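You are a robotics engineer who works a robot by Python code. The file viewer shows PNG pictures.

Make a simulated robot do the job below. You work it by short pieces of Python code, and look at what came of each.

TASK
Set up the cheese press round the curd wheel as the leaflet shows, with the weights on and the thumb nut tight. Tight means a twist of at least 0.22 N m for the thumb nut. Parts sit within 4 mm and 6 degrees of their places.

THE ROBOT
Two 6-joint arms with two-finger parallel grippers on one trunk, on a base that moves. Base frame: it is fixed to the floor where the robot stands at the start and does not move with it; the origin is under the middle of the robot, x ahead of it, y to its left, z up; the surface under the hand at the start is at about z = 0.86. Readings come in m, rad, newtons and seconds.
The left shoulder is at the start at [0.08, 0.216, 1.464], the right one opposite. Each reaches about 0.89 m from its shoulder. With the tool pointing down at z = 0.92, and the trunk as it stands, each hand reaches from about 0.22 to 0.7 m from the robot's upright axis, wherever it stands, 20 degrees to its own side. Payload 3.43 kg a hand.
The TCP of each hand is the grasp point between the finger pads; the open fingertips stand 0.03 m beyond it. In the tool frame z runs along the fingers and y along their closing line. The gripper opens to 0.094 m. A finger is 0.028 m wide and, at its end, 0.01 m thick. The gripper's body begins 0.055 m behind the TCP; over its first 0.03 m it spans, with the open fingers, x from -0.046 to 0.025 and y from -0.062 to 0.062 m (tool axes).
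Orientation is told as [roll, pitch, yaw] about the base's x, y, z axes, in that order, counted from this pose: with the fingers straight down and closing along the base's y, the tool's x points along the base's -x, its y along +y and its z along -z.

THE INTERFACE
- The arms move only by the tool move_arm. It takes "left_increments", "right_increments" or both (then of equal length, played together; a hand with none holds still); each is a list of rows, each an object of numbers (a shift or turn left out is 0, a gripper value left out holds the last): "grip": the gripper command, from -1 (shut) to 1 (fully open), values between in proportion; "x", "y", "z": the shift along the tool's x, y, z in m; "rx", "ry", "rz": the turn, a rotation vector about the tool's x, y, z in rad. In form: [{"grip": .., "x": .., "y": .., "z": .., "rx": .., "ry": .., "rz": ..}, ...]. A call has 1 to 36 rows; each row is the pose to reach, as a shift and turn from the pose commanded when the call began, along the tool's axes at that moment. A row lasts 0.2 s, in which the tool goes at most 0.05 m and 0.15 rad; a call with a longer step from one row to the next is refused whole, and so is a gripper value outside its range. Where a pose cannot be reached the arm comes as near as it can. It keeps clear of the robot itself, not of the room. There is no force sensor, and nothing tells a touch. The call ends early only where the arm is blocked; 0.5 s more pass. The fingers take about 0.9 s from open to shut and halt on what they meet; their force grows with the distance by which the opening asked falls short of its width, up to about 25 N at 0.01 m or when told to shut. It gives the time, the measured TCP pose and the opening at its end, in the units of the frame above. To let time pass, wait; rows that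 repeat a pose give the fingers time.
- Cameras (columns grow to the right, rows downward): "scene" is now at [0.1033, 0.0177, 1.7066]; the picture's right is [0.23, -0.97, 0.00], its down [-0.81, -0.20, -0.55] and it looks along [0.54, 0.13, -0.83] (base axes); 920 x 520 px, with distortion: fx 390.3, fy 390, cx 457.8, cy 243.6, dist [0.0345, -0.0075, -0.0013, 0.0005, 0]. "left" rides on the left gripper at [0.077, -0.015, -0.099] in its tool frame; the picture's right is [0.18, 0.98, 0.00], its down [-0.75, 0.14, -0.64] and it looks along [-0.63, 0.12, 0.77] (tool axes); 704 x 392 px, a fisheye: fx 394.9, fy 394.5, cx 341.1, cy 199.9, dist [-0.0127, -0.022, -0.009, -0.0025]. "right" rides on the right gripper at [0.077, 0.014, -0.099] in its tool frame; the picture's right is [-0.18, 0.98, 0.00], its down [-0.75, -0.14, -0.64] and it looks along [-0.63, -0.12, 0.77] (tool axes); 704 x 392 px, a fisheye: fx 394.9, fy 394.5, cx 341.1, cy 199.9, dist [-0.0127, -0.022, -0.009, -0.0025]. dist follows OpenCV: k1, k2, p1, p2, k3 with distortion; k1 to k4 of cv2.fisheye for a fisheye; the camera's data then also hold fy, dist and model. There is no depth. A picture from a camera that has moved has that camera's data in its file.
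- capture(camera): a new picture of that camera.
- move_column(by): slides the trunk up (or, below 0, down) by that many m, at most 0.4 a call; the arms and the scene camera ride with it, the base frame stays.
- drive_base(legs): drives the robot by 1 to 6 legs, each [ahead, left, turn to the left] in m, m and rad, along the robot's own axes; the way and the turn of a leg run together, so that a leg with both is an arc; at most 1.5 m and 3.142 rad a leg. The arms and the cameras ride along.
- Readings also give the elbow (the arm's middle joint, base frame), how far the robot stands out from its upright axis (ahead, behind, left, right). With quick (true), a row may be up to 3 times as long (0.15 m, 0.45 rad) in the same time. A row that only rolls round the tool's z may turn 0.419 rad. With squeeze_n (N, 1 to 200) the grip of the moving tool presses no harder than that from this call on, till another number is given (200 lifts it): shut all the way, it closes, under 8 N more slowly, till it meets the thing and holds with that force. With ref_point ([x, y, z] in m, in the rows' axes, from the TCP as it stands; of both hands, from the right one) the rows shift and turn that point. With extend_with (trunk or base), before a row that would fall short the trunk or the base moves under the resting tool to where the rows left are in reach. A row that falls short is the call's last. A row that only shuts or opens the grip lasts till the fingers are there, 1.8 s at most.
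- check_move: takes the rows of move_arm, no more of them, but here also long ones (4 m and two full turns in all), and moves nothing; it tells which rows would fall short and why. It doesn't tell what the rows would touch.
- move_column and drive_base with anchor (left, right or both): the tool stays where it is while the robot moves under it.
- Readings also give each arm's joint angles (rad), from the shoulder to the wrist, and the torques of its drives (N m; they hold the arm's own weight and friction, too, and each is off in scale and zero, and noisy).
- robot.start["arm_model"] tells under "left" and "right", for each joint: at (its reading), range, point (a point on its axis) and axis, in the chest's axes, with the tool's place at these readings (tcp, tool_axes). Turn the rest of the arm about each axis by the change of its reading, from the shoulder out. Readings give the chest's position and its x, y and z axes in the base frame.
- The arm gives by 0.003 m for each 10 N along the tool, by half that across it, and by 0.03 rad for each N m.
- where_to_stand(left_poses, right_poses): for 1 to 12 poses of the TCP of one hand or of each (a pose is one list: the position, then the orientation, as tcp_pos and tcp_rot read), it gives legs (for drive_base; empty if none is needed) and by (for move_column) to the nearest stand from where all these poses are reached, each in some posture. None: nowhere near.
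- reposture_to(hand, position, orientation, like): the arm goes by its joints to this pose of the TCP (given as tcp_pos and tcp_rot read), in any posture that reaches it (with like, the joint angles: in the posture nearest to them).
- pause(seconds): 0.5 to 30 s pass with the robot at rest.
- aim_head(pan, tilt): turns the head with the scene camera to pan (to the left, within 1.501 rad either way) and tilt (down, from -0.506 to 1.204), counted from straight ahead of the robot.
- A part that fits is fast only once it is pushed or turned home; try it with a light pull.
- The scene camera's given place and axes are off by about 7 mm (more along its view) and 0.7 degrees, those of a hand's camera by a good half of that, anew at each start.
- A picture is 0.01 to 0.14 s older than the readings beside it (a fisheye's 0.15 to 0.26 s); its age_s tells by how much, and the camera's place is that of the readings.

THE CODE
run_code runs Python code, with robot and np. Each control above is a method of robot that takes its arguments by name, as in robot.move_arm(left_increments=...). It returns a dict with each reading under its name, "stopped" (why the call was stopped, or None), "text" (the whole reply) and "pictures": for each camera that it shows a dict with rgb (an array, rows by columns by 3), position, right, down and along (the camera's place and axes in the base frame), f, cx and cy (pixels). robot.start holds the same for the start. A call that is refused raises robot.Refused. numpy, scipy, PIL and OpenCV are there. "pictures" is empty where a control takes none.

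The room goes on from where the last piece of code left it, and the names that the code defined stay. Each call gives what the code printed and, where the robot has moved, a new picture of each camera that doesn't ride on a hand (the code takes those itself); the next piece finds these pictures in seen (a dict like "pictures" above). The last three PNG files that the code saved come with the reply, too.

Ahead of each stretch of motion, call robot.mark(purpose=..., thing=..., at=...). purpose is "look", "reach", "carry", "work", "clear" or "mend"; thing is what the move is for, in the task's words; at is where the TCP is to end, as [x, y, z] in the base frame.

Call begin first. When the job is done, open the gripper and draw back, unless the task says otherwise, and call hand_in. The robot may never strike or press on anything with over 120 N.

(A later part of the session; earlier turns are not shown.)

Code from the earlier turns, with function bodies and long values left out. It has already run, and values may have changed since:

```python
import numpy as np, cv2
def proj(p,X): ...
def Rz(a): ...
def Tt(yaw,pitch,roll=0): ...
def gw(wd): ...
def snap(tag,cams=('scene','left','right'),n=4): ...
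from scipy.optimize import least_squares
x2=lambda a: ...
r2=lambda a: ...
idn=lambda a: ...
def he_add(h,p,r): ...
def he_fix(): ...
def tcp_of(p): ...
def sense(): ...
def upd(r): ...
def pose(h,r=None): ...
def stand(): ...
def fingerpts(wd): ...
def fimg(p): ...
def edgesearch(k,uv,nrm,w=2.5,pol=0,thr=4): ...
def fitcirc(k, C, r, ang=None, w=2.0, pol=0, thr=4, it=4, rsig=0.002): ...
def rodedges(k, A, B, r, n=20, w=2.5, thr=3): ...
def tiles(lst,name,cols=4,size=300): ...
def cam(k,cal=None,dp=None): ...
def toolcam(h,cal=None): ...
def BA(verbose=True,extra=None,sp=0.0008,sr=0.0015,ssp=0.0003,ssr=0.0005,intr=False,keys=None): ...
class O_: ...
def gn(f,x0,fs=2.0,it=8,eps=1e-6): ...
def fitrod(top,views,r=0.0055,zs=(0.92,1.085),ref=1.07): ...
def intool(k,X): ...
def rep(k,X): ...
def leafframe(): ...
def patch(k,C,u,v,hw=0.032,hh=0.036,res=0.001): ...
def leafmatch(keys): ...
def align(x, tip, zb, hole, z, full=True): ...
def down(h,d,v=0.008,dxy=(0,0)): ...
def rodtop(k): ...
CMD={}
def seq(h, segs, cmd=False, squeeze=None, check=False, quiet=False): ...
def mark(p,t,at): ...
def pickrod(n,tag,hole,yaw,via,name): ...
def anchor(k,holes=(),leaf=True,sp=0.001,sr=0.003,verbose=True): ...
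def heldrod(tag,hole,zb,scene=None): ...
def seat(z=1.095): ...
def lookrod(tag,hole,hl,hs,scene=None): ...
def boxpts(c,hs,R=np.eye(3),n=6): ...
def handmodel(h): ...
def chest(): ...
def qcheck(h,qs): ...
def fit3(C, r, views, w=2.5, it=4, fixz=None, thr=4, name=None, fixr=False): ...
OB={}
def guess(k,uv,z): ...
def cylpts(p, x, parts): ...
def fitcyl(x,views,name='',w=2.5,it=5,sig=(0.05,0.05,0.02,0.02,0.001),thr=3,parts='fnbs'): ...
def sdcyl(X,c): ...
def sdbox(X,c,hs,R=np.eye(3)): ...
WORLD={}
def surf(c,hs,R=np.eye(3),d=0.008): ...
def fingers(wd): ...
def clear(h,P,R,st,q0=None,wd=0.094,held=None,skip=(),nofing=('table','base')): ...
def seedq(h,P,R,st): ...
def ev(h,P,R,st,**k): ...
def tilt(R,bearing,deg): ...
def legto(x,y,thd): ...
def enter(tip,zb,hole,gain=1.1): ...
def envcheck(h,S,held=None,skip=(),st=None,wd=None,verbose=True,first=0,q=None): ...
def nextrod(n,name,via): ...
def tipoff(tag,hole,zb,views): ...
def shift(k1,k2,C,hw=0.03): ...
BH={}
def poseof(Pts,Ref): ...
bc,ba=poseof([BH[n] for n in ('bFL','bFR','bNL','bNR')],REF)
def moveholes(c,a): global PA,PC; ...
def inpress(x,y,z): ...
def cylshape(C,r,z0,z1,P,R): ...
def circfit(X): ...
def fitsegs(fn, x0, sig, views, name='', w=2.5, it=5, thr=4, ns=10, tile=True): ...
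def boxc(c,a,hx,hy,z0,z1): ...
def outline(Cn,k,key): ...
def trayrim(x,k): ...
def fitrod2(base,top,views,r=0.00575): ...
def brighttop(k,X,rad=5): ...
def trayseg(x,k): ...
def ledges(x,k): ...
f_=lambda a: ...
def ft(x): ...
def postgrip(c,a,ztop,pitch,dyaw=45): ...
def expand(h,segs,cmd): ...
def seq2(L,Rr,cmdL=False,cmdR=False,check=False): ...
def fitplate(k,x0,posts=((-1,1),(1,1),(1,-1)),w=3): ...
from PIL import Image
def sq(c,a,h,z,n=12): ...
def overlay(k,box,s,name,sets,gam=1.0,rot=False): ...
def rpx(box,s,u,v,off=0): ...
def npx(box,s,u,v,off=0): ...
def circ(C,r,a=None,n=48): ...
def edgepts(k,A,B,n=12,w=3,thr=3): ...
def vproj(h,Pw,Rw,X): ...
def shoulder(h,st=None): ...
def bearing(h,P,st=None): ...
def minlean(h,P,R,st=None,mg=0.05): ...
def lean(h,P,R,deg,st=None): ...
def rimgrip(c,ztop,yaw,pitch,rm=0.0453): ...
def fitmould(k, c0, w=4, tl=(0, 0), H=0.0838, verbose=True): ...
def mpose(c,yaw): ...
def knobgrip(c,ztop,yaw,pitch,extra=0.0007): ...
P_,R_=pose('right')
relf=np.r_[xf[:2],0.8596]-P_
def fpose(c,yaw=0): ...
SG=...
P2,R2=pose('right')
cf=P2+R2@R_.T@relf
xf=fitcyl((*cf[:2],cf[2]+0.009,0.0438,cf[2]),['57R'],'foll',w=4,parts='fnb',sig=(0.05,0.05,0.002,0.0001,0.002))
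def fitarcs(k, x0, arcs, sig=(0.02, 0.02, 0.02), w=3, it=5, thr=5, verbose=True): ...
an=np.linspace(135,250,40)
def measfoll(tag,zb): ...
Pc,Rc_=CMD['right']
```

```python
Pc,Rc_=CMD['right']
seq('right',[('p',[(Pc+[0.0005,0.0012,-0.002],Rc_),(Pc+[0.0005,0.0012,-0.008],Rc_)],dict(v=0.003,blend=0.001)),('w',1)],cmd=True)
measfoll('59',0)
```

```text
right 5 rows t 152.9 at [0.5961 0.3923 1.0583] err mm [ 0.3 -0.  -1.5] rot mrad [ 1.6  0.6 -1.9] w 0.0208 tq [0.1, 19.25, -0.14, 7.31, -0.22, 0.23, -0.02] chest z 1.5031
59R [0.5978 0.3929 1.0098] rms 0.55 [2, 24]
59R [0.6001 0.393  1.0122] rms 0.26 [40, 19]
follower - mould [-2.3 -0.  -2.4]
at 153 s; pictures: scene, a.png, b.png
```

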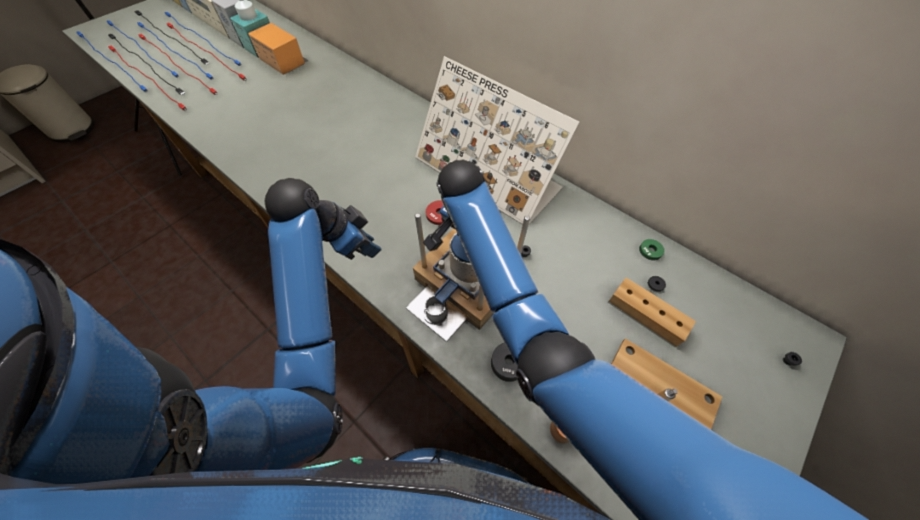

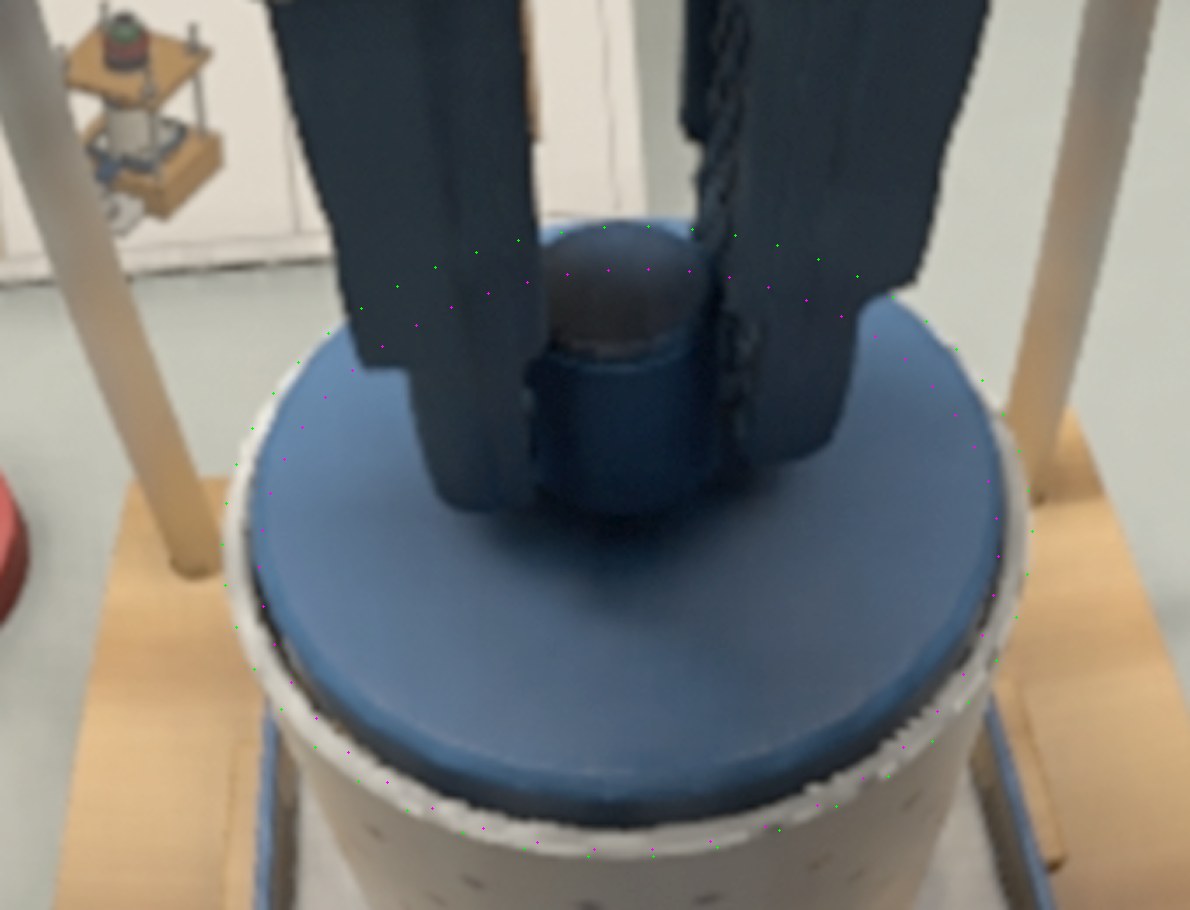

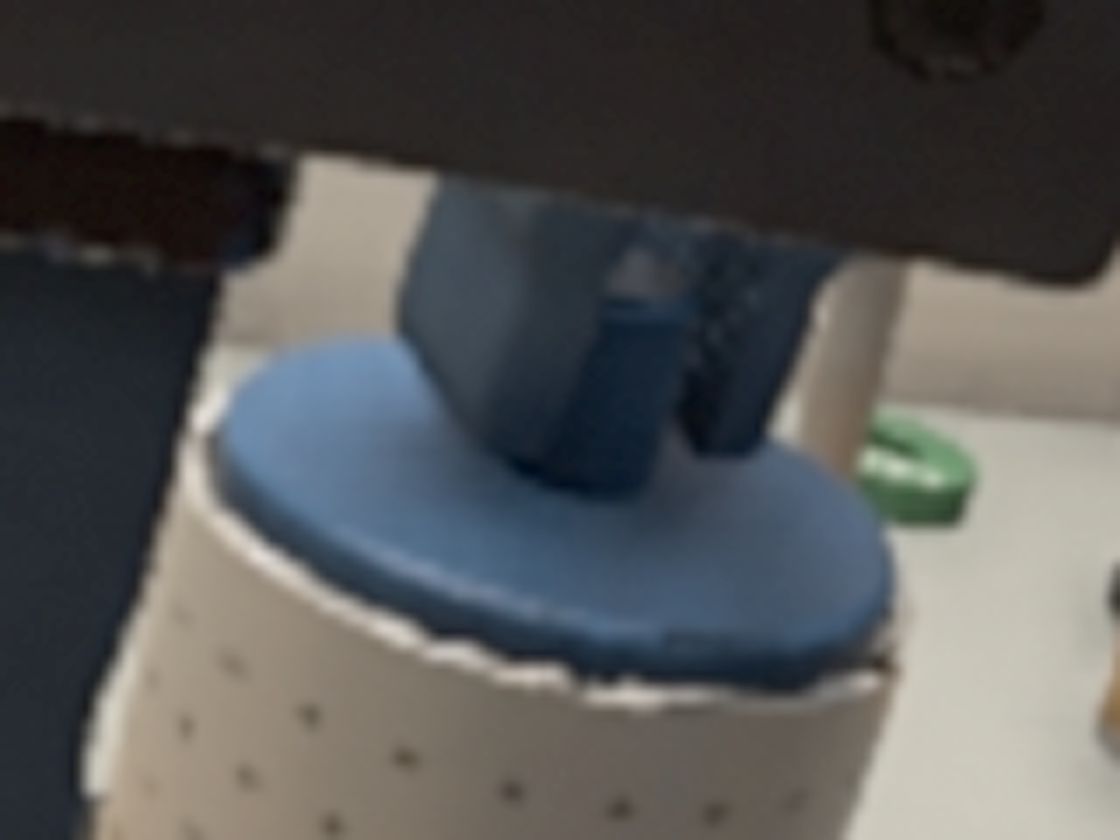

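```python
Pc,Rc_=CMD['right']
seq('right',[('p',[(Pc+[0,0,-0.0245],Rc_)],dict(v=0.008)),('w',1)],cmd=True)
snap('60'); 
overlay('60R',(180,0,520,260),3.5,'a.png',[],rot=True,gam=0.7);
```

```text
right 6 rows t 154.3 at [0.5968 0.3917 1.0353] err mm [ 1.  -0.6  0.1] rot mrad [ 2.8  0.3 -2.1] w 0.0208 tq [0.03, 17.76, -0.36, 6.88, -0.01, 0.02, -0.06] chest z 1.5032
at 154 s; pictures: scene, a.png
```

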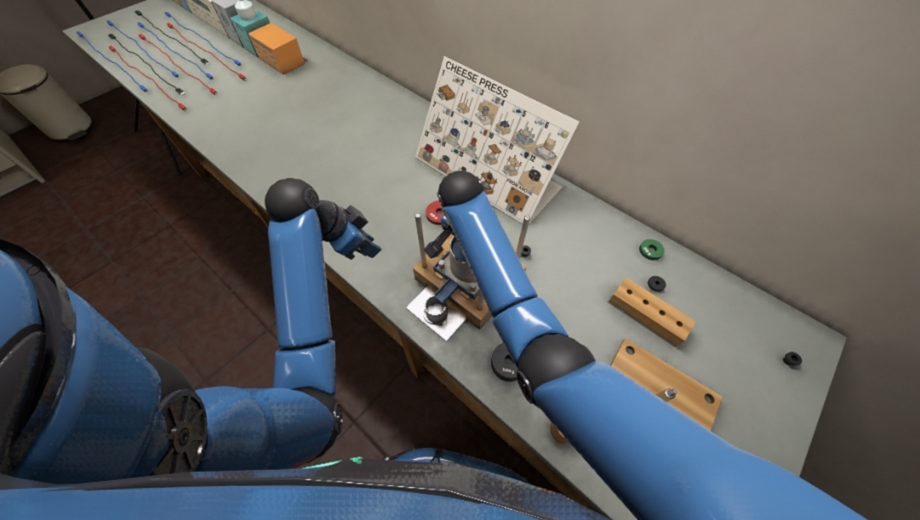

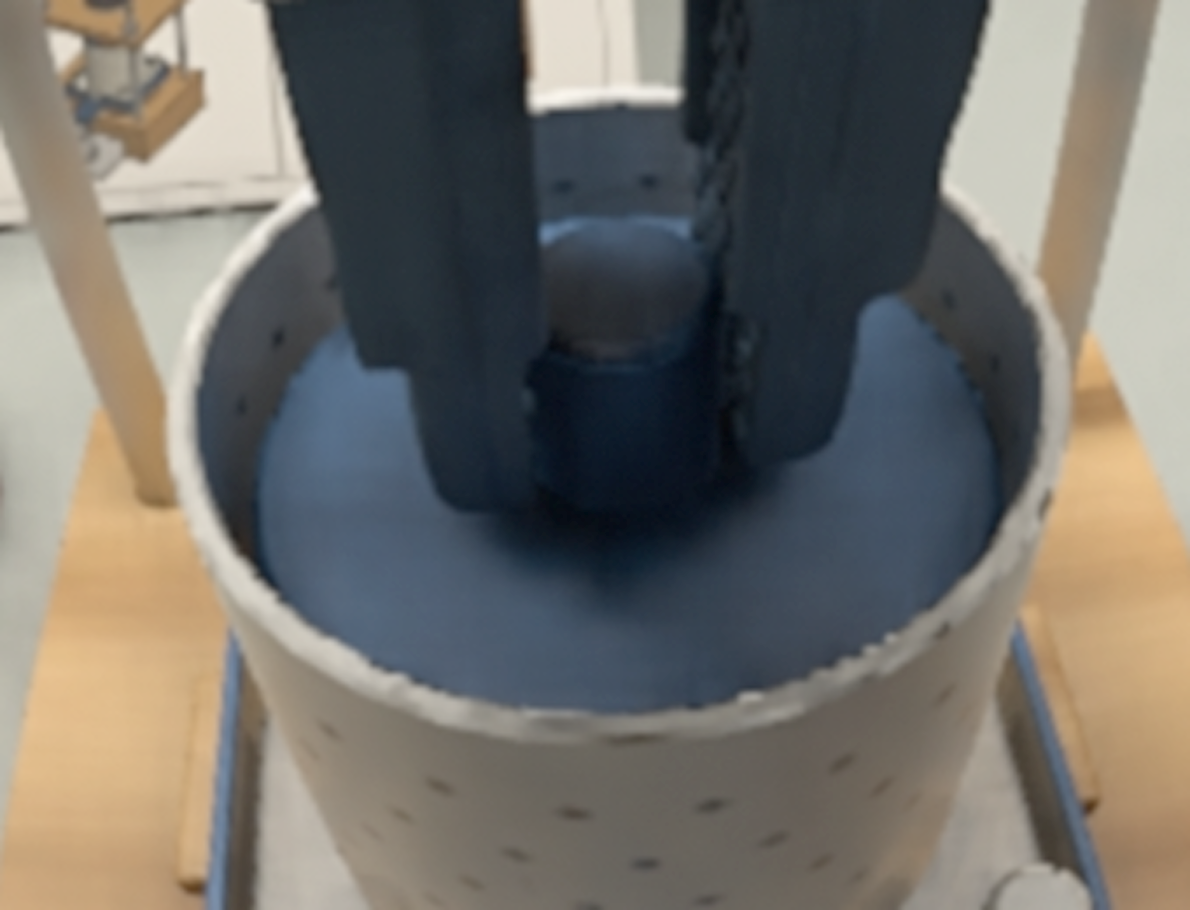

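```python
SP=np.array(OB['spacer']); print(SP, shoulder('right'), stand())
for yaw in (0,20,40):
  for pitch in (-10,0,10):
    Pg,Rg=knobgrip(SP,SP[2],yaw,pitch,0.002)
    for dz in (0,0.05):
        o=ev('right',Pg+[0,0,dz],Rg,stand(),wd=0.07,skip=('spacer',)); print(yaw,pitch,dz,o['ok'],np.round(o['q'],2),round(o['mg'],2),round(o['clr'],3),o['who'])
```

```text
[0.4578 0.0262 0.9197 0.0236 0.8594] [ 0.3066 -0.1109] (0.1361, 0.0439, np.float64(0.4789869845252712), 1.5032)
0 -10 0 True [-0.14 -0.34  0.    1.98  0.1  -1.79  0.64] 0.22 0.072 board:fing/held
0 -10 0.05 True [-0.14 -0.33  0.    2.13  0.11 -1.94  0.66] 0.06 0.101 black:fing/held
0 0 0 True [-0.26 -0.42  0.    2.05 -0.   -1.63  0.74] 0.38 0.072 board:fing/held
0 0 0.05 True [-0.26 -0.42  0.    2.2  -0.   -1.79  0.74] 0.22 0.102 black:fing/held
0 10 0 True [-0.41 -0.5   0.    2.09 -0.14 -1.48  0.89] 0.48 0.072 board:fing/held
0 10 0.05 True [-0.41 -0.5   0.    2.24 -0.13 -1.63  0.87] 0.32 0.104 black:fing/held
20 -10 0 True [-0.19 -0.32  0.    1.97  0.06 -1.81  0.33] 0.19 0.059 board:fing/held
20 -10 0.05 False [-0.19 -0.31  0.    2.12  0.06 -1.97  0.34] 0.04 0.094 board:fing/held
20 0 0 True [-0.26 -0.42  0.    2.05 -0.   -1.63  0.39] 0.38 0.059 board:fing/held
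20 0 0.05 True [-0.26 -0.42  0.    2.2  -0.   -1.79  0.39] 0.22 0.094 board:fing/held
20 10 0 True [-0.34 -0.52  0.    2.1  -0.08 -1.42  0.48] 0.47 0.059 board:fing/held
20 10 0.05 True [-0.34 -0.53  0.    2.26 -0.08 -1.57  0.47] 0.31 0.096 board:fing/held
40 -10 0 True [-0.25 -0.31  0.    1.96  0.01 -1.82  0.03] 0.18 0.048 board:fing/held
40 -10 0.05 False [-0.25 -0.31  0.    2.11  0.01 -1.98  0.03] 0.02 0.087 board:fing/held
40 0 0 True [-0.26 -0.42  0.    2.05 -0.   -1.63  0.04] 0.38 0.048 board:fing/held
40 0 0.05 True [-0.26 -0.42  0.    2.2  -0.   -1.79  0.04] 0.22 0.088 board:fing/held
40 10 0 True [-0.26 -0.53  0.    2.1  -0.01 -1.4   0.05] 0.46 0.049 board:fing/held
40 10 0.05 True [-0.26 -0.54  0.    2.26 -0.01 -1.55  0.05] 0.3 0.09 board:fing/held
at 154 s; pictures: none, as the robot has not moved
```

```python
WORLD['knob']=('c',(0.600,0.393,1.018,0.011,0.99))
Gs,RGs=knobgrip(SP,SP[2],10,0,0.002); print(Gs)
Pc,Rc_=CMD['right']
SG0=[('g',gw(0.034))]
SG=[('p',[(np.r_[Pc[:2],1.085],Rc_),(np.array([0.598,0.235,1.085]),Tt(8,14),gw(0.04)),(Gs+[0.02,0.03,0.085],Tt(10,5),gw(0.075)),(Gs+[0,0,0.045],RGs)],dict(blend=[0.02,0.05,0.03],v=0.043)),('w',1)]
S=seq('right',SG0+SG+[('p',[(Gs,RGs)])],cmd=True,check=True); envcheck('right',S,first=3)
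```

```text
[0.4578 0.0262 0.9337]
18 rows: every row is in reach
clearance -10 11 29 24 20 17 43 73 101 105 81 63 41 33 33 22 15 12 min 12.3 ('spacer:fing/held', 17)
at 154 s; pictures: scene
```

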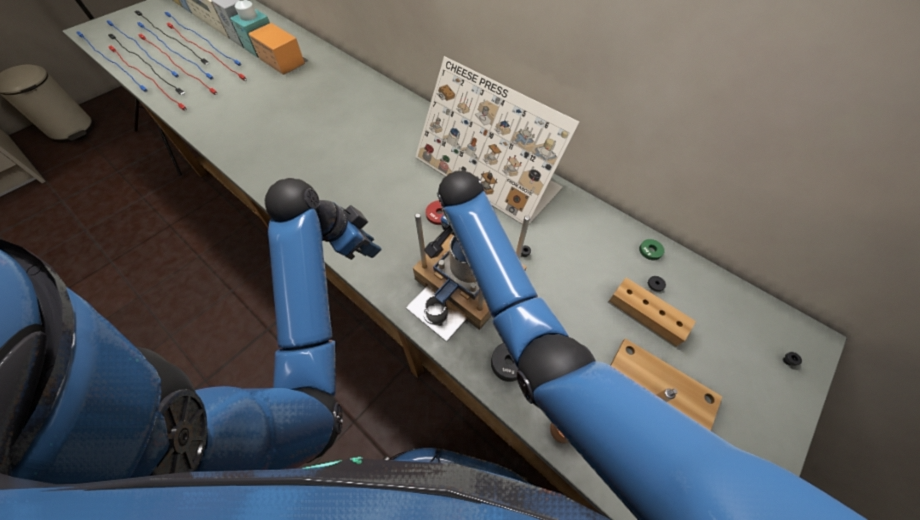

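```python
SG=[('p',[(np.r_[Pc[:2],1.09],Rc_),(np.array([0.598,0.225,1.09]),Tt(8,16),gw(0.04)),(Gs+[0.02,0.03,0.085],Tt(10,5),gw(0.075)),(Gs+[0,0,0.045],RGs)],dict(blend=[0.02,0.045,0.03],v=0.043)),('w',1)]
S=seq('right',SG0+SG,cmd=True,check=True); envcheck('right',S,first=3)
mark('clear','follower',np.r_[Pc[:2],1.09])
seq('right',SG0,cmd=True)
mark('reach','spacer',Gs)
seq('right',SG,cmd=True)
snap('61'); anchor('61S'); TL=[]
xs=fitcyl(SP,['61R'],'spacer',w=6,parts='fnsb',sig=(0.05,0.05,0.02,0.02,0.0005))
o=fitcirc('61R',xs[:3],0.0118,w=4); print(o['c'],o['r'],o['rms'],o['share'])
xk=fitcyl((0.600,0.393,1.018,0.0108,0.993),[('61L','fn'),('61S','fnsb')],'knob',w=2,sig=(0.05,0.05,0.01,0.0001,0.001))
xm=fitcyl((0.6002,0.3932,1.0128,0.048,0.929),['61L','61S'],'mould',w=2,parts='fsb',sig=(0.05,0.05,0.01,0.0001,0.01))
tiles(TL,'b.png',5,300)
overlay('61R',(0,0,704,392),1.5,'a.png',[],rot=True);
```

```text
15 rows: every row is in reach
clearance -10 11 33 27 22 20 45 74 102 109 83 64 41 33 33 min 19.8 ('rNR:hand', 5)
right 1 rows t 155.3 at [0.5962 0.3919 1.0328] err mm [ 0.4 -0.5 -2.4] rot mrad [ 1.6  1.  -2.6] w 0.034 tq [-0.13, 18.13, -0.37, 7.09, -0.2, 0.16, -0.05] chest z 1.5031
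right 14 rows t 158.7 at [0.4544 0.0278 0.9739] err mm [-3.4  1.6 -4.7] rot mrad [ 2.6  0.9 -5.2] w 0.0749 tq [-0.38, 1.18, -0.6, 6.96, -0.06, -0.04, 0.0] chest z 1.5031
61S anchored on 18 [] [ 0.   0.1  0.1 -0.3  0.2  0. ] res px 0.05
spacer   [0.4569 0.0273 0.9172 0.0238 0.8594] rms 0.19 [('61R', 59)]
[0.457  0.0275 0.9172] 0.012120510655108687 0.5041109665745825 0.625
knob     [0.6014 0.3934 1.0152 0.0098 0.9917] rms 0.24 [('61L', 11), ('61S', 67)]
mould    [0.5996 0.3925 1.0115 0.0476 0.9297] rms 0.36 [('61L', 48), ('61S', 48)]
at 159 s; pictures: scene, b.png, a.png
```

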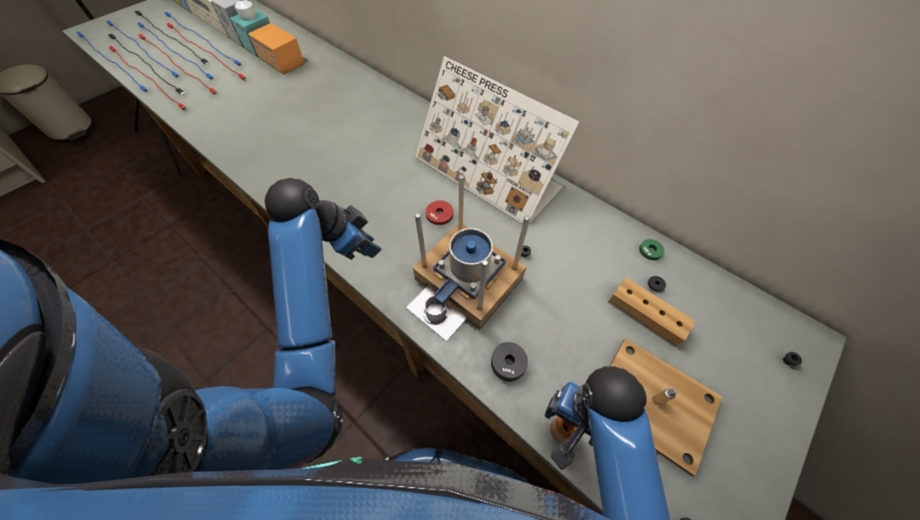

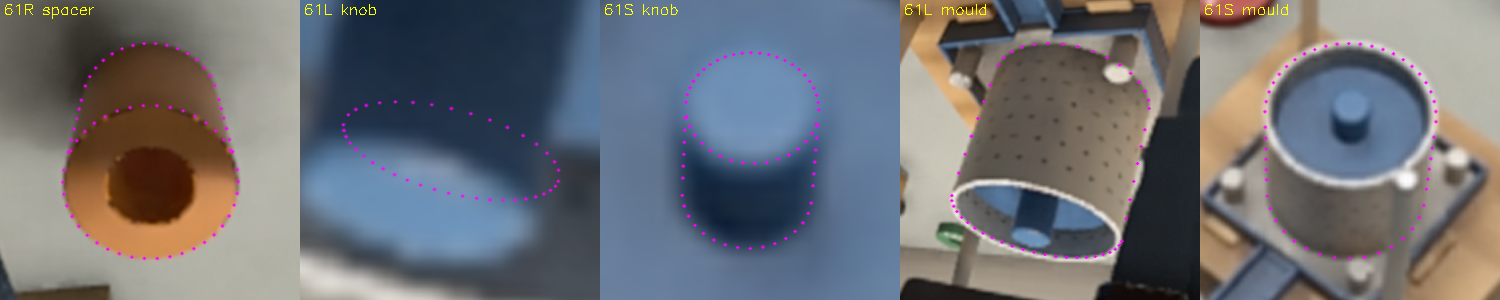

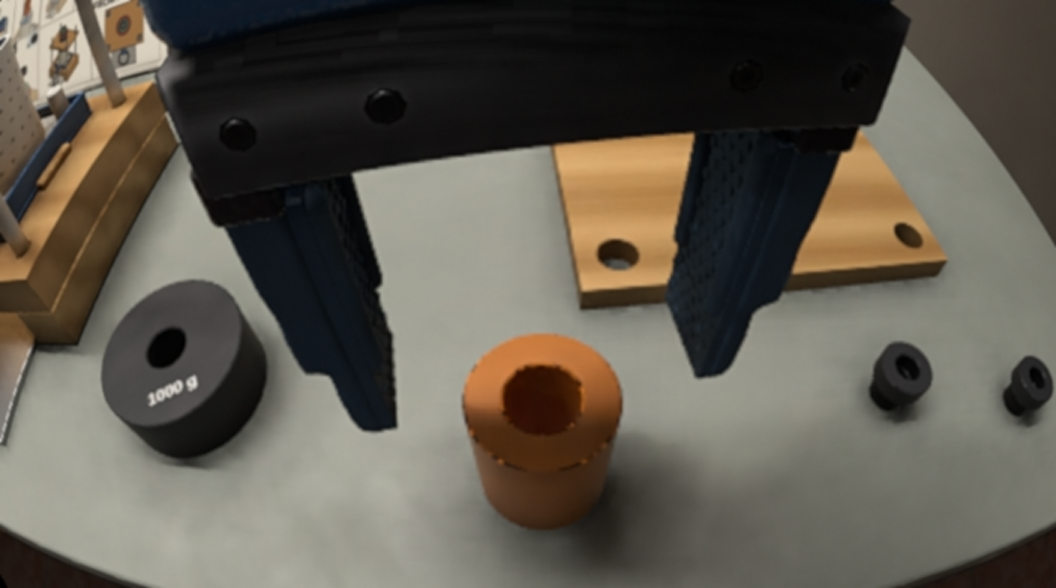

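```python
Gs,RGs=knobgrip((0.4569,0.0273),0.918,10,0,0.001)
seq('right',[('p',[(Gs+[0,0,0.02],RGs,gw(0.07)),(Gs,RGs,gw(0.062))],dict(v=0.02,blend=0.01)),('w',1)])
snap('62',('right',)); TL=[]
xs=fitcyl(xs,['62R'],'spacer',w=6,parts='fnsb',sig=(0.05,0.05,0.02,0.02,0.0005))
P_,R_=pose('right'); print(R_.T@(xs[:3]-P_))
```

```text
right 5 rows t 160.1 at [0.4582 0.0264 0.9324] err mm [ 1.3 -0.9  1.4] rot mrad [1.1 3.1 1.9] w 0.062 tq [-0.02, 1.44, -0.4, 6.64, -0.02, 0.06, -0.08] chest z 1.5031
spacer   [0.4564 0.0273 0.9174 0.0236 0.8594] rms 0.15 [('62R', 59)]
[0.0015 0.0012 0.015 ]
at 160 s; pictures: scene
```

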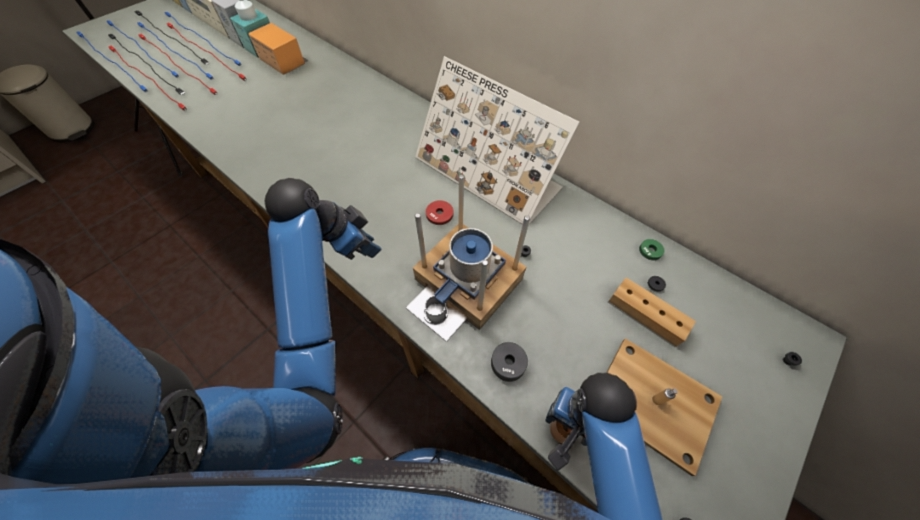

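```python
seq('right',[('g',-1),('w',1)],cmd=True,squeeze=20)
snap('63',('right',)); TL=[]
xs=fitcyl(xs,['63R'],'spacer',w=6,parts='fnsb',sig=(0.05,0.05,0.02,0.02,0.0005))
P_,R_=pose('right'); rels=np.r_[xs[:2],0.8594]-P_; print(rels)
WORLD.pop('spacer',None)
held=cylshape(P_+rels,0.0238,0.8594,0.918,P_,R_)
def spose(c,yaw=0,ln=0):
    Rr=Rz(np.radians(yaw))@R_; Pp=np.array(c,float)-Rz(np.radians(yaw))@rels
    Rr2=tilt(Rr,bearing('right',Pp),ln); return (np.array(c,float)-Rr2@R_.T@rels,Rr2)
SG=[('p',[spose((0.462,0.033,0.93),0,1),spose((0.60,0.225,1.025),-5,15),spose((0.6005,0.31,1.035),-8,8),spose((0.600,0.3925,1.035),-8,0),spose((0.600,0.3925,1.026),-8,0)],dict(blend=[0.03,0.04,0.02,0.006],v=0.038)),('w',1)]
S=seq('right',SG,check=True); envcheck('right',S,held=held,wd=0.047,first=2)
TL=[]; xk=fitcyl((0.6005,0.3915,1.0185,0.0105,0.993),[('61L','fns'),('61S','fnsb')],'knob',w=2,sig=(0.05,0.05,0.01,0.001,0.001)); tiles(TL,'a.png',2,400)
```

```text
right 2 rows t 161.3 at [0.4584 0.0257 0.935 ] err mm [ 1.5 -1.6  4. ] rot mrad [0.6 2.3 1.6] w 0.0457 tq [-0.43, 1.17, -0.42, 6.79, -0.03, 0.02, -0.02] chest z 1.5031
spacer   [0.4581 0.0255 0.918  0.024  0.8594] rms 0.23 [('63R', 53)]
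[-0.0003 -0.0002 -0.0756]
16 rows: every row is in reach
clearance 55 67 83 78 81 91 103 78 54 35 32 23 18 18 13 13 min 13.2 ('mould:fing/held', 14)
knob     [0.5991 0.3919 1.0212 0.0104 0.9968] rms 0.62 [('61L', 51), ('61S', 65)]
at 161 s; pictures: scene, a.png
```

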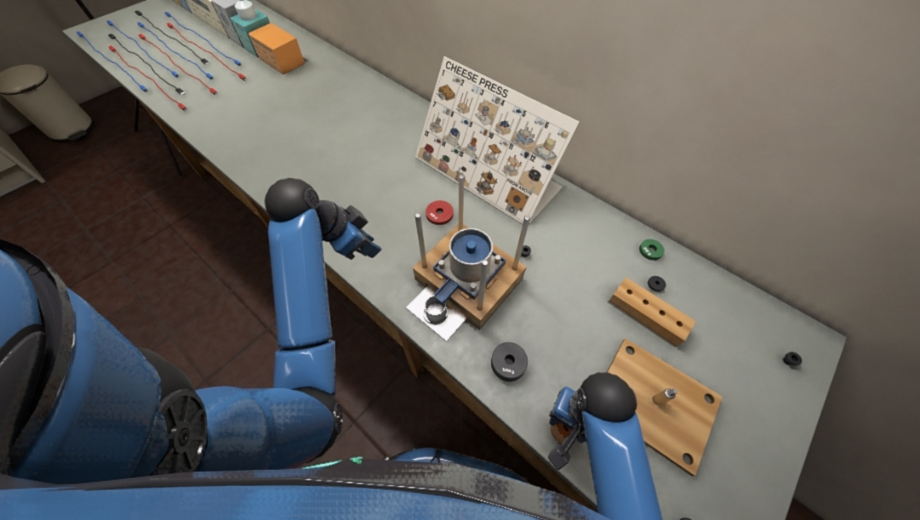

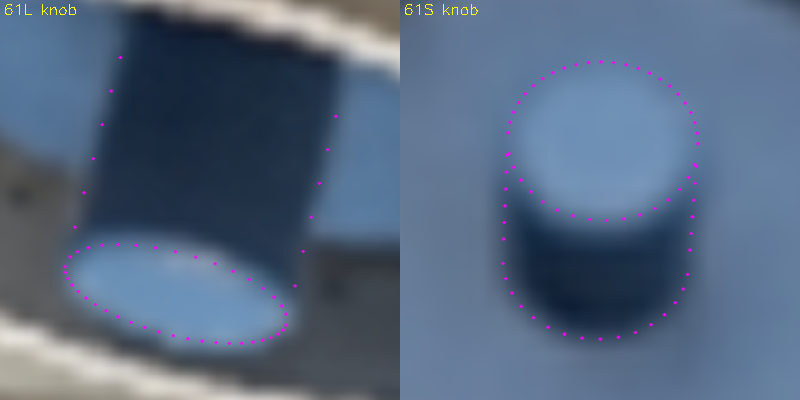

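```python
WORLD['knob']=('c',(0.5995,0.3925,1.021,0.011,0.99))
SG=[('p',[spose((0.462,0.033,0.93),0,1),spose((0.60,0.225,1.028),-5,16),spose((0.6005,0.31,1.04),-8,9),spose((0.600,0.3925,1.042),-8,0),spose((0.600,0.3925,1.030),-8,0)],dict(blend=[0.03,0.04,0.02,0.006],v=0.038)),('w',1)]
S=seq('right',SG,check=True); envcheck('right',S,held=held,wd=0.047,first=2)
mark('carry','spacer',spose((0.6,0.3925,0.994),-8,0)[0])
seq('right',SG)
def measspacer(tag):
    global TL
    snap(tag); k=tag+'R'; TL=[]
    P2,R2=pose('right'); cs=P2+R2@R_.T@rels; print('by hand pose',cs)
    xr=fitcyl((*cs[:2],cs[2]+0.0586,0.0238,cs[2]),[k],'spacerR',w=4,parts='fnsb',sig=(0.05,0.05,0.01,0.0001,0.01))
    xm=fitarcs(k,(0.6005,0.3932,1.0127),[(0.0451,0,np.linspace(70,300,50),1),(0.048,0,np.linspace(60,300,40),0)],w=4)
    print('R: spacer - mould',np.round((np.r_[xr[:2],xr[4]]-xm)*1000,1))
    xl=fitcyl((*cs[:2],cs[2]+0.025,0.0238,cs[2]),[tag+'L'],'spacerL',w=3,parts='sb',sig=(0.05,0.05,0.0001,0.0001,0.001))
    xk=fitcyl((0.5995,0.392,1.0205,0.0104,1.003),[tag+'L'],'knobL',w=2,parts='s',sig=(0.002,0.002,0.0001,0.001,0.0001))
    u=np.array([0.469,0.883]); print('L: spacer - knob across view',round((xl[:2]-xk[:2])@u*1000,1))
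    overlay(k,(180,0,520,260),3.5,'a.png',[(circ(np.r_[xr[:2],xr[4]],0.0238),(255,0,255)),(circ(xm,0.048),(0,255,0))],rot=True,gam=0.7)
    overlay(tag+'L',(130,170,250,280),8,'b.png',[(cylpts(cam(tag+'L'),xl,'sb')[0],(255,0,255)),(cylpts(cam(tag+'L'),xk,'s')[0],(0,255,0))],gam=0.7,rot=True)
measspacer('64')
```

```text
16 rows: every row is in reach
clearance 55 67 84 79 82 93 102 77 53 34 31 28 21 23 15 15 min 15.2 ('knob:fing/held', 14)
right 16 rows t 164.9 at [0.5999 0.3913 1.1073] err mm [-0.4 -1.3  1.7] rot mrad [ 3.3 -4.7 -2. ] w 0.0457 tq [-0.36, 19.69, -0.35, 7.03, -0.09, -0.03, -0.01] chest z 1.5027
by hand pose [0.5999 0.3915 1.0317]
spacerR  [0.5996 0.3914 1.0907 0.0238 1.0319] rms 0.22 [('64R', 53)]
64R [0.5996 0.3922 1.0136] rms 0.4 [50, 31]
R: spacer - mould [ 0.  -0.9 18.3]
spacerL  [0.6034 0.3892 1.0567 0.0238 1.0301] rms 0.26 [('64L', 27)]
knobL    [0.5992 0.3911 1.0205 0.0104 1.003 ] rms 0.1 [('64L', 12)]
L: spacer - knob across view 0.2
at 165 s; pictures: scene, a.png, b.png
```

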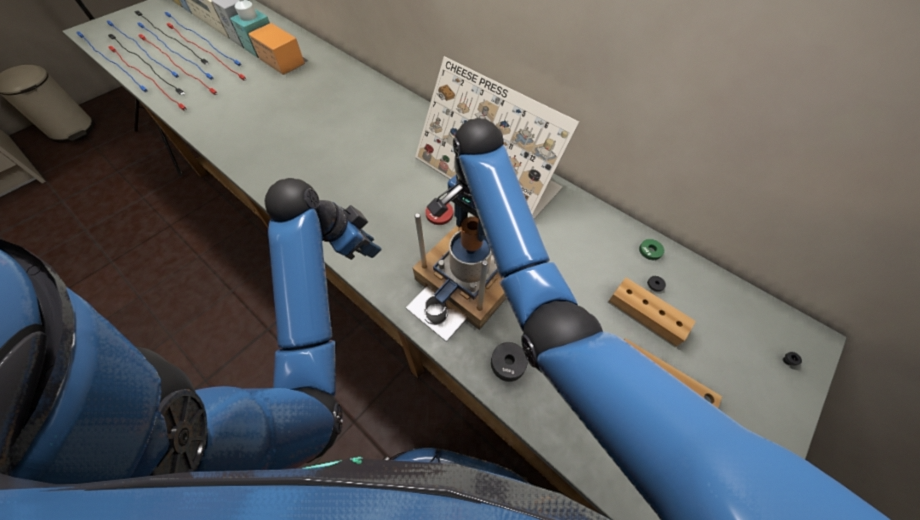

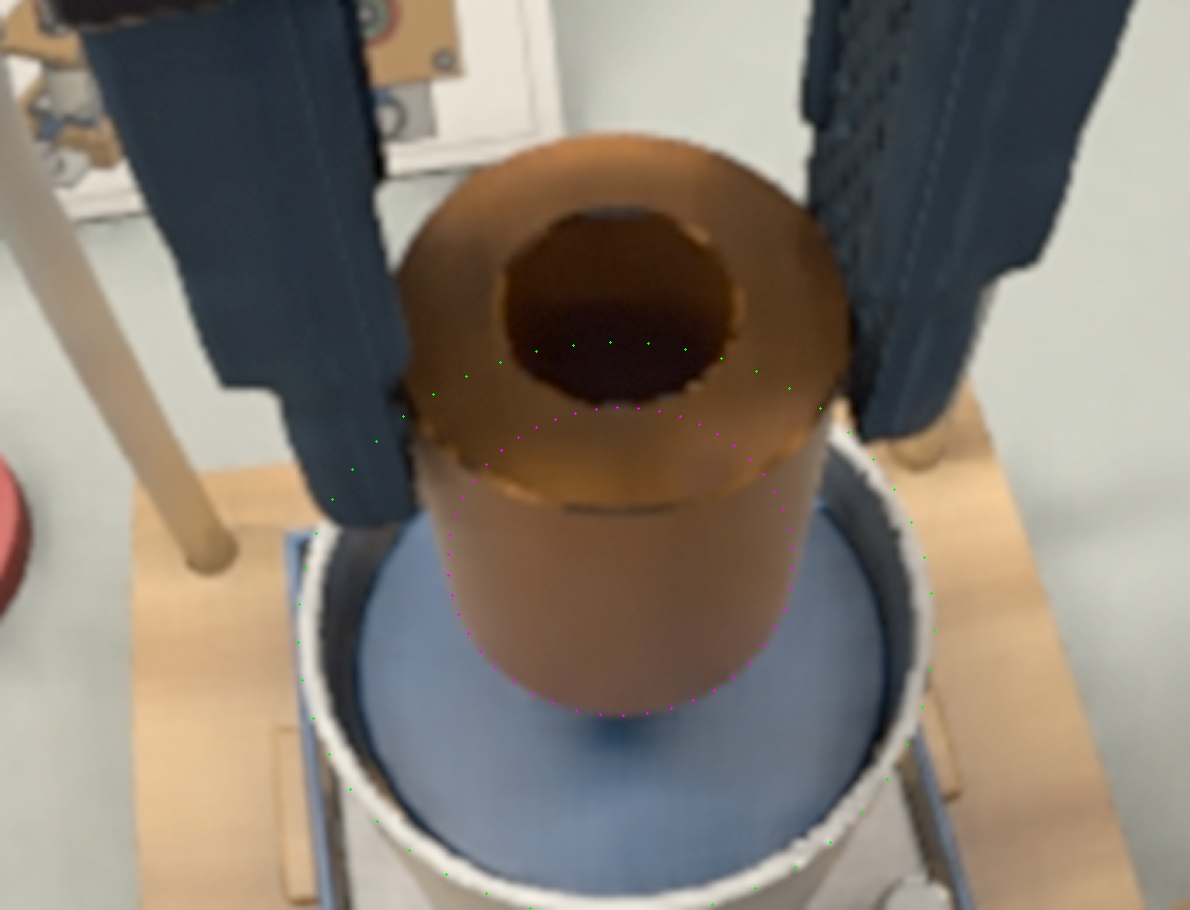

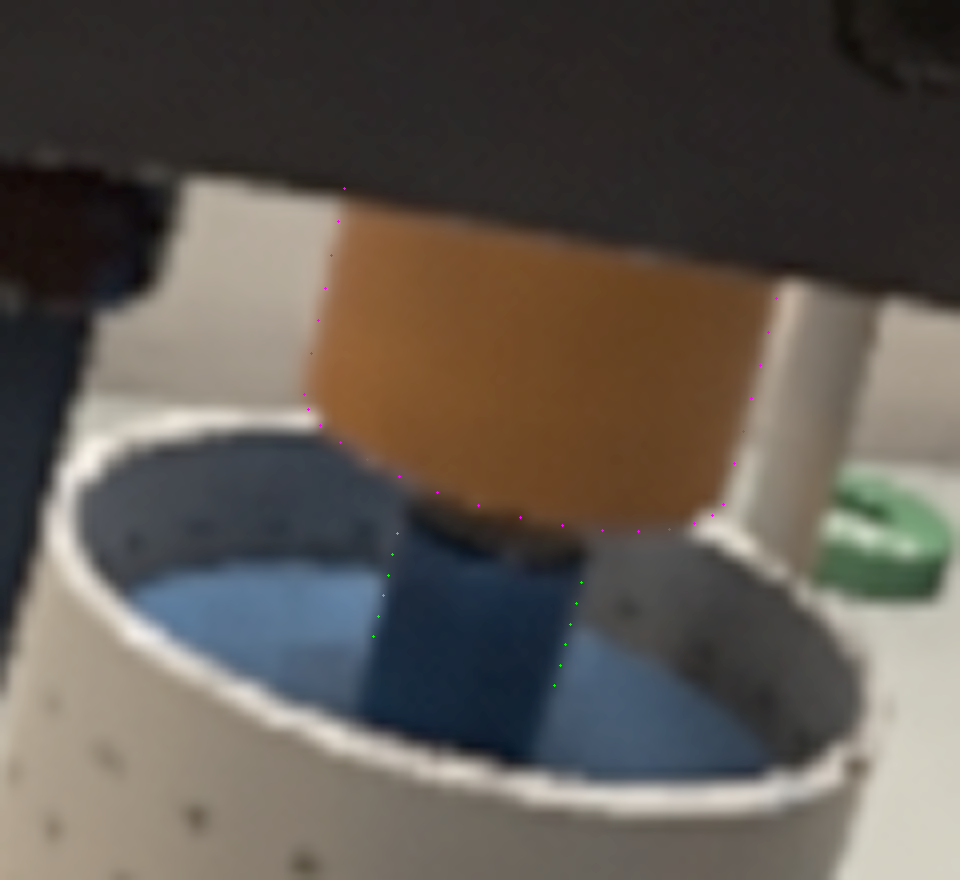

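```python
Pc,Rc_=CMD['right']
seq('right',[('p',[(Pc+[0,0.0002,-0.017],Rc_)],dict(v=0.006)),('w',1)],cmd=True)
snap('65',('left','right'))
overlay('65L',(130,170,250,280),8,'b.png',[],gam=0.7,rot=True);
```

```text
right 6 rows t 166.1 at [0.6012 0.3921 1.088 ] err mm [ 0.9 -0.7 -0.6] rot mrad [ 1.8 -6.  -1.6] w 0.0457 tq [-0.13, 20.81, -0.61, 7.52, -0.03, 0.11, -0.02] chest z 1.5029
at 166 s; pictures: scene, b.png
```

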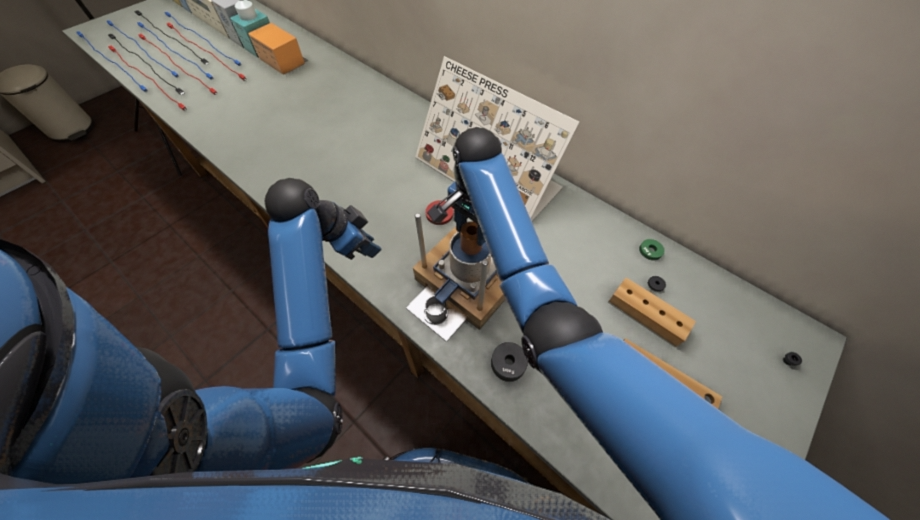

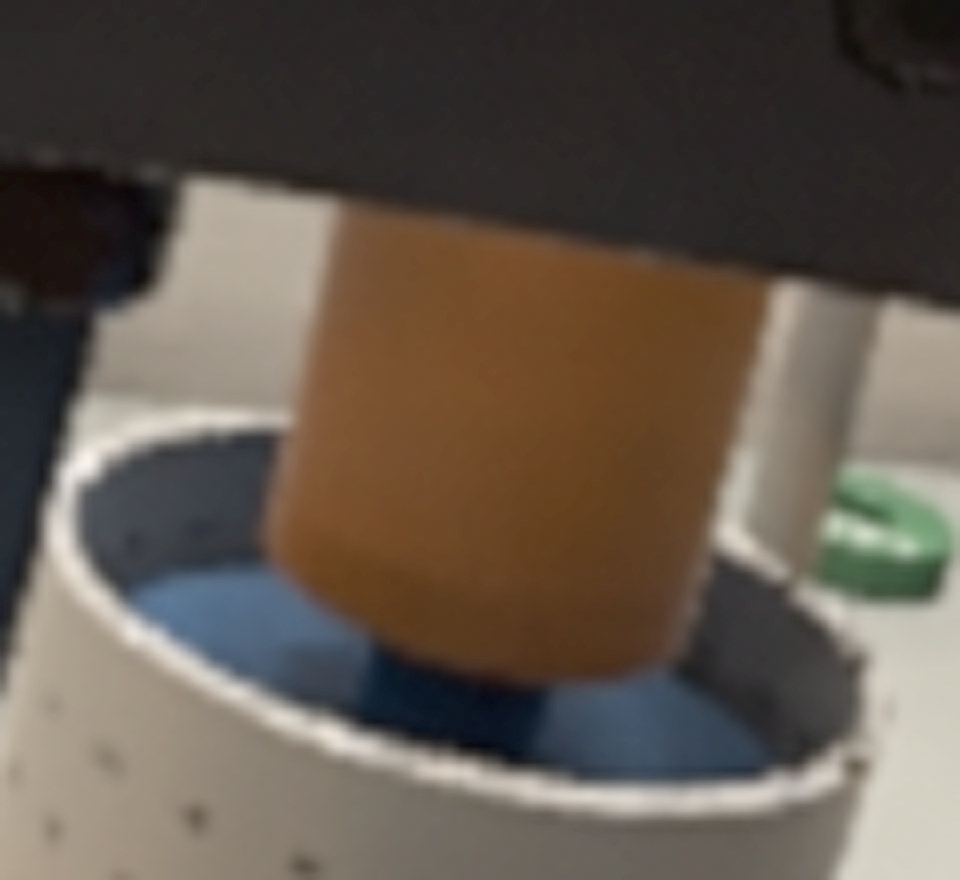

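```python
Pc,Rc_=CMD['right']
seq('right',[('p',[(Pc+[-0.0004,0,-0.0185],Rc_)],dict(v=0.008)),('w',1)],cmd=True)
snap('66',('left','right'))
overlay('66L',(130,170,250,280),8,'b.png',[],gam=0.7,rot=True);
overlay('66R',(180,0,520,260),3,'a.png',[],rot=True,gam=0.7);
```

```text
right 5 rows t 167.2 at [0.6012 0.3928 1.0694] err mm [ 1.3 -0.  -0.8] rot mrad [ 1.9 -2.  -2.2] w 0.0457 tq [-0.07, 18.27, -0.38, 6.43, 0.03, 0.16, -0.04] chest z 1.503
at 167 s; pictures: scene, b.png, a.png
```

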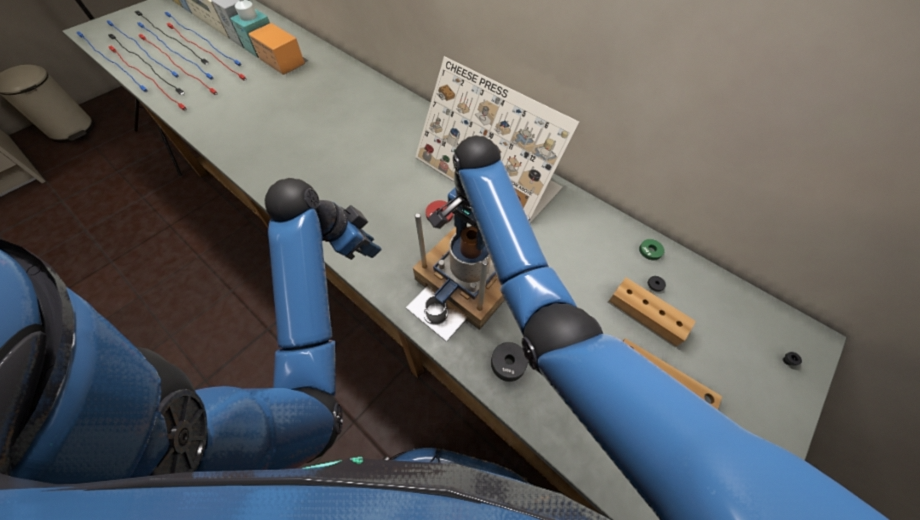

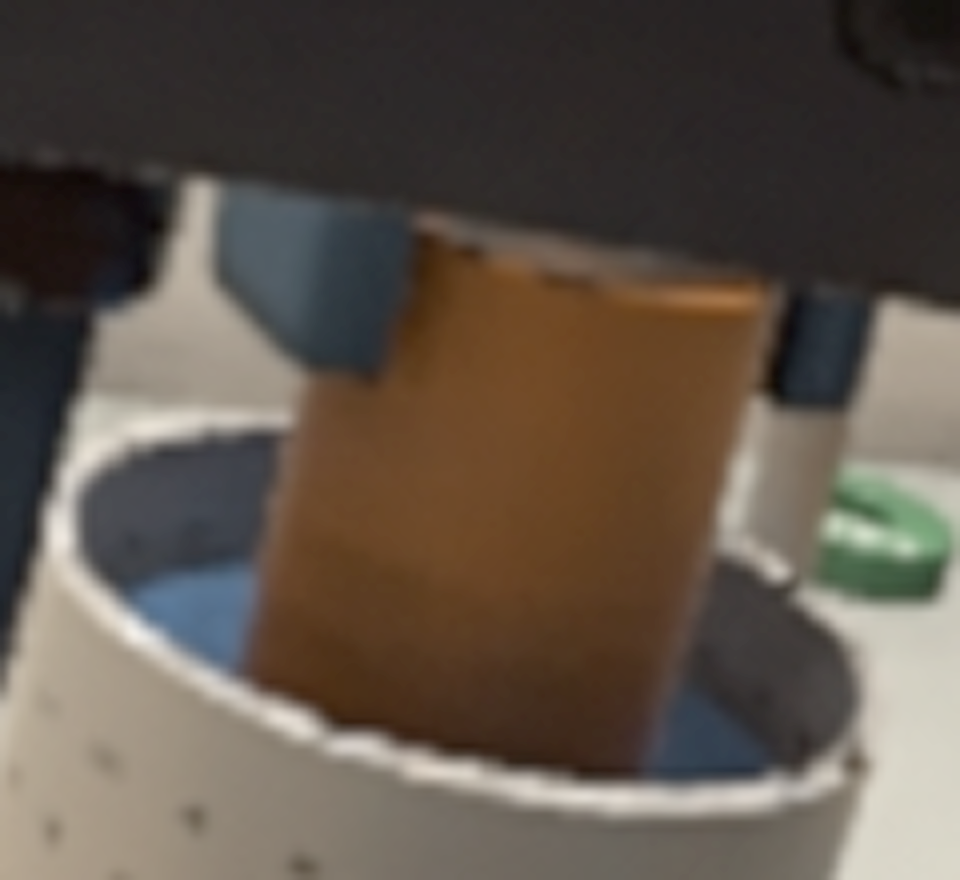

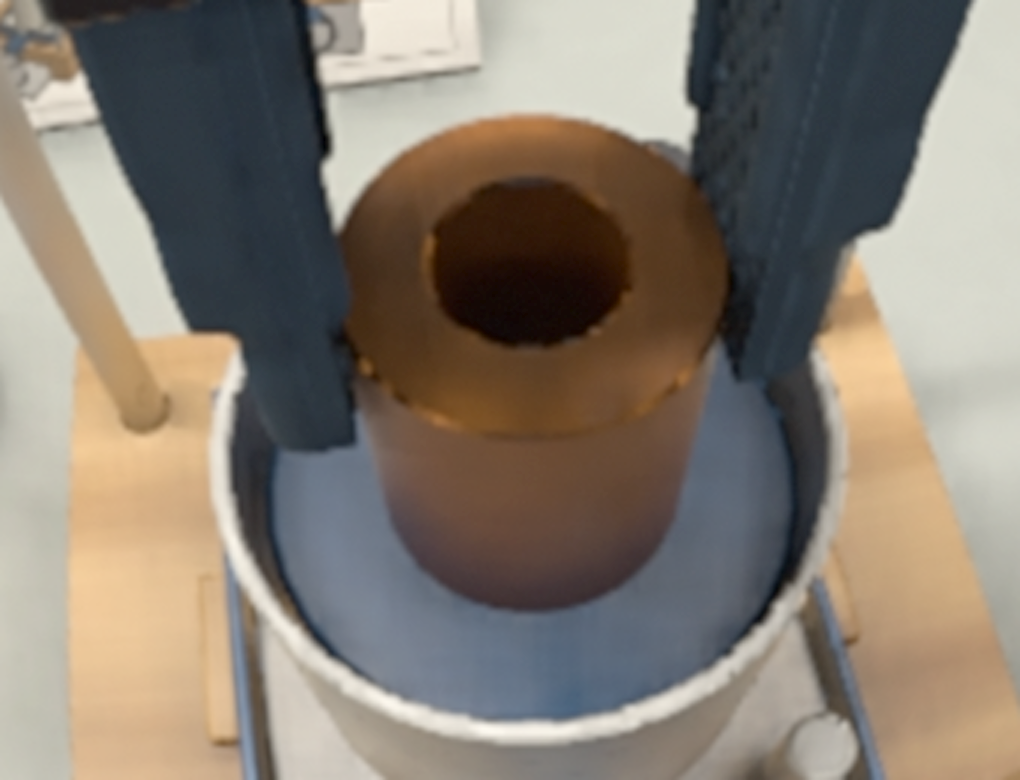

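```python
TL=[]
a=overlay('50R',(0,30,130,150),7,None,[],rot=True,gam=0.8)
b=overlay('54S',(645,380,690,420),20,None,[],gam=0.8)
Image.fromarray(np.hstack([a[:800],b])).save('a.png')
print(bc,BH)
ims=[]
for n,(u,v) in dict(FL=(461,176),FR=(527,217),NL=(417,215),NR=(485,262)).items():
    ims.append(overlay('61S',(u-8,v-8,u+8,v+10),20,None,[],gam=1.0))
Image.fromarray(np.hstack(ims)).save('b.png')
```

```text
[ 0.6321 -0.0897] {'bFL': array([0.6926, 0.0011, 0.8735]), 'bFR': array([ 0.7074, -0.1687,  0.8735]), 'bNR': array([ 0.5716, -0.1804,  0.8735]), 'bNL': array([ 0.5567, -0.0107,  0.8735])}
at 167 s; pictures: a.png, b.png
```

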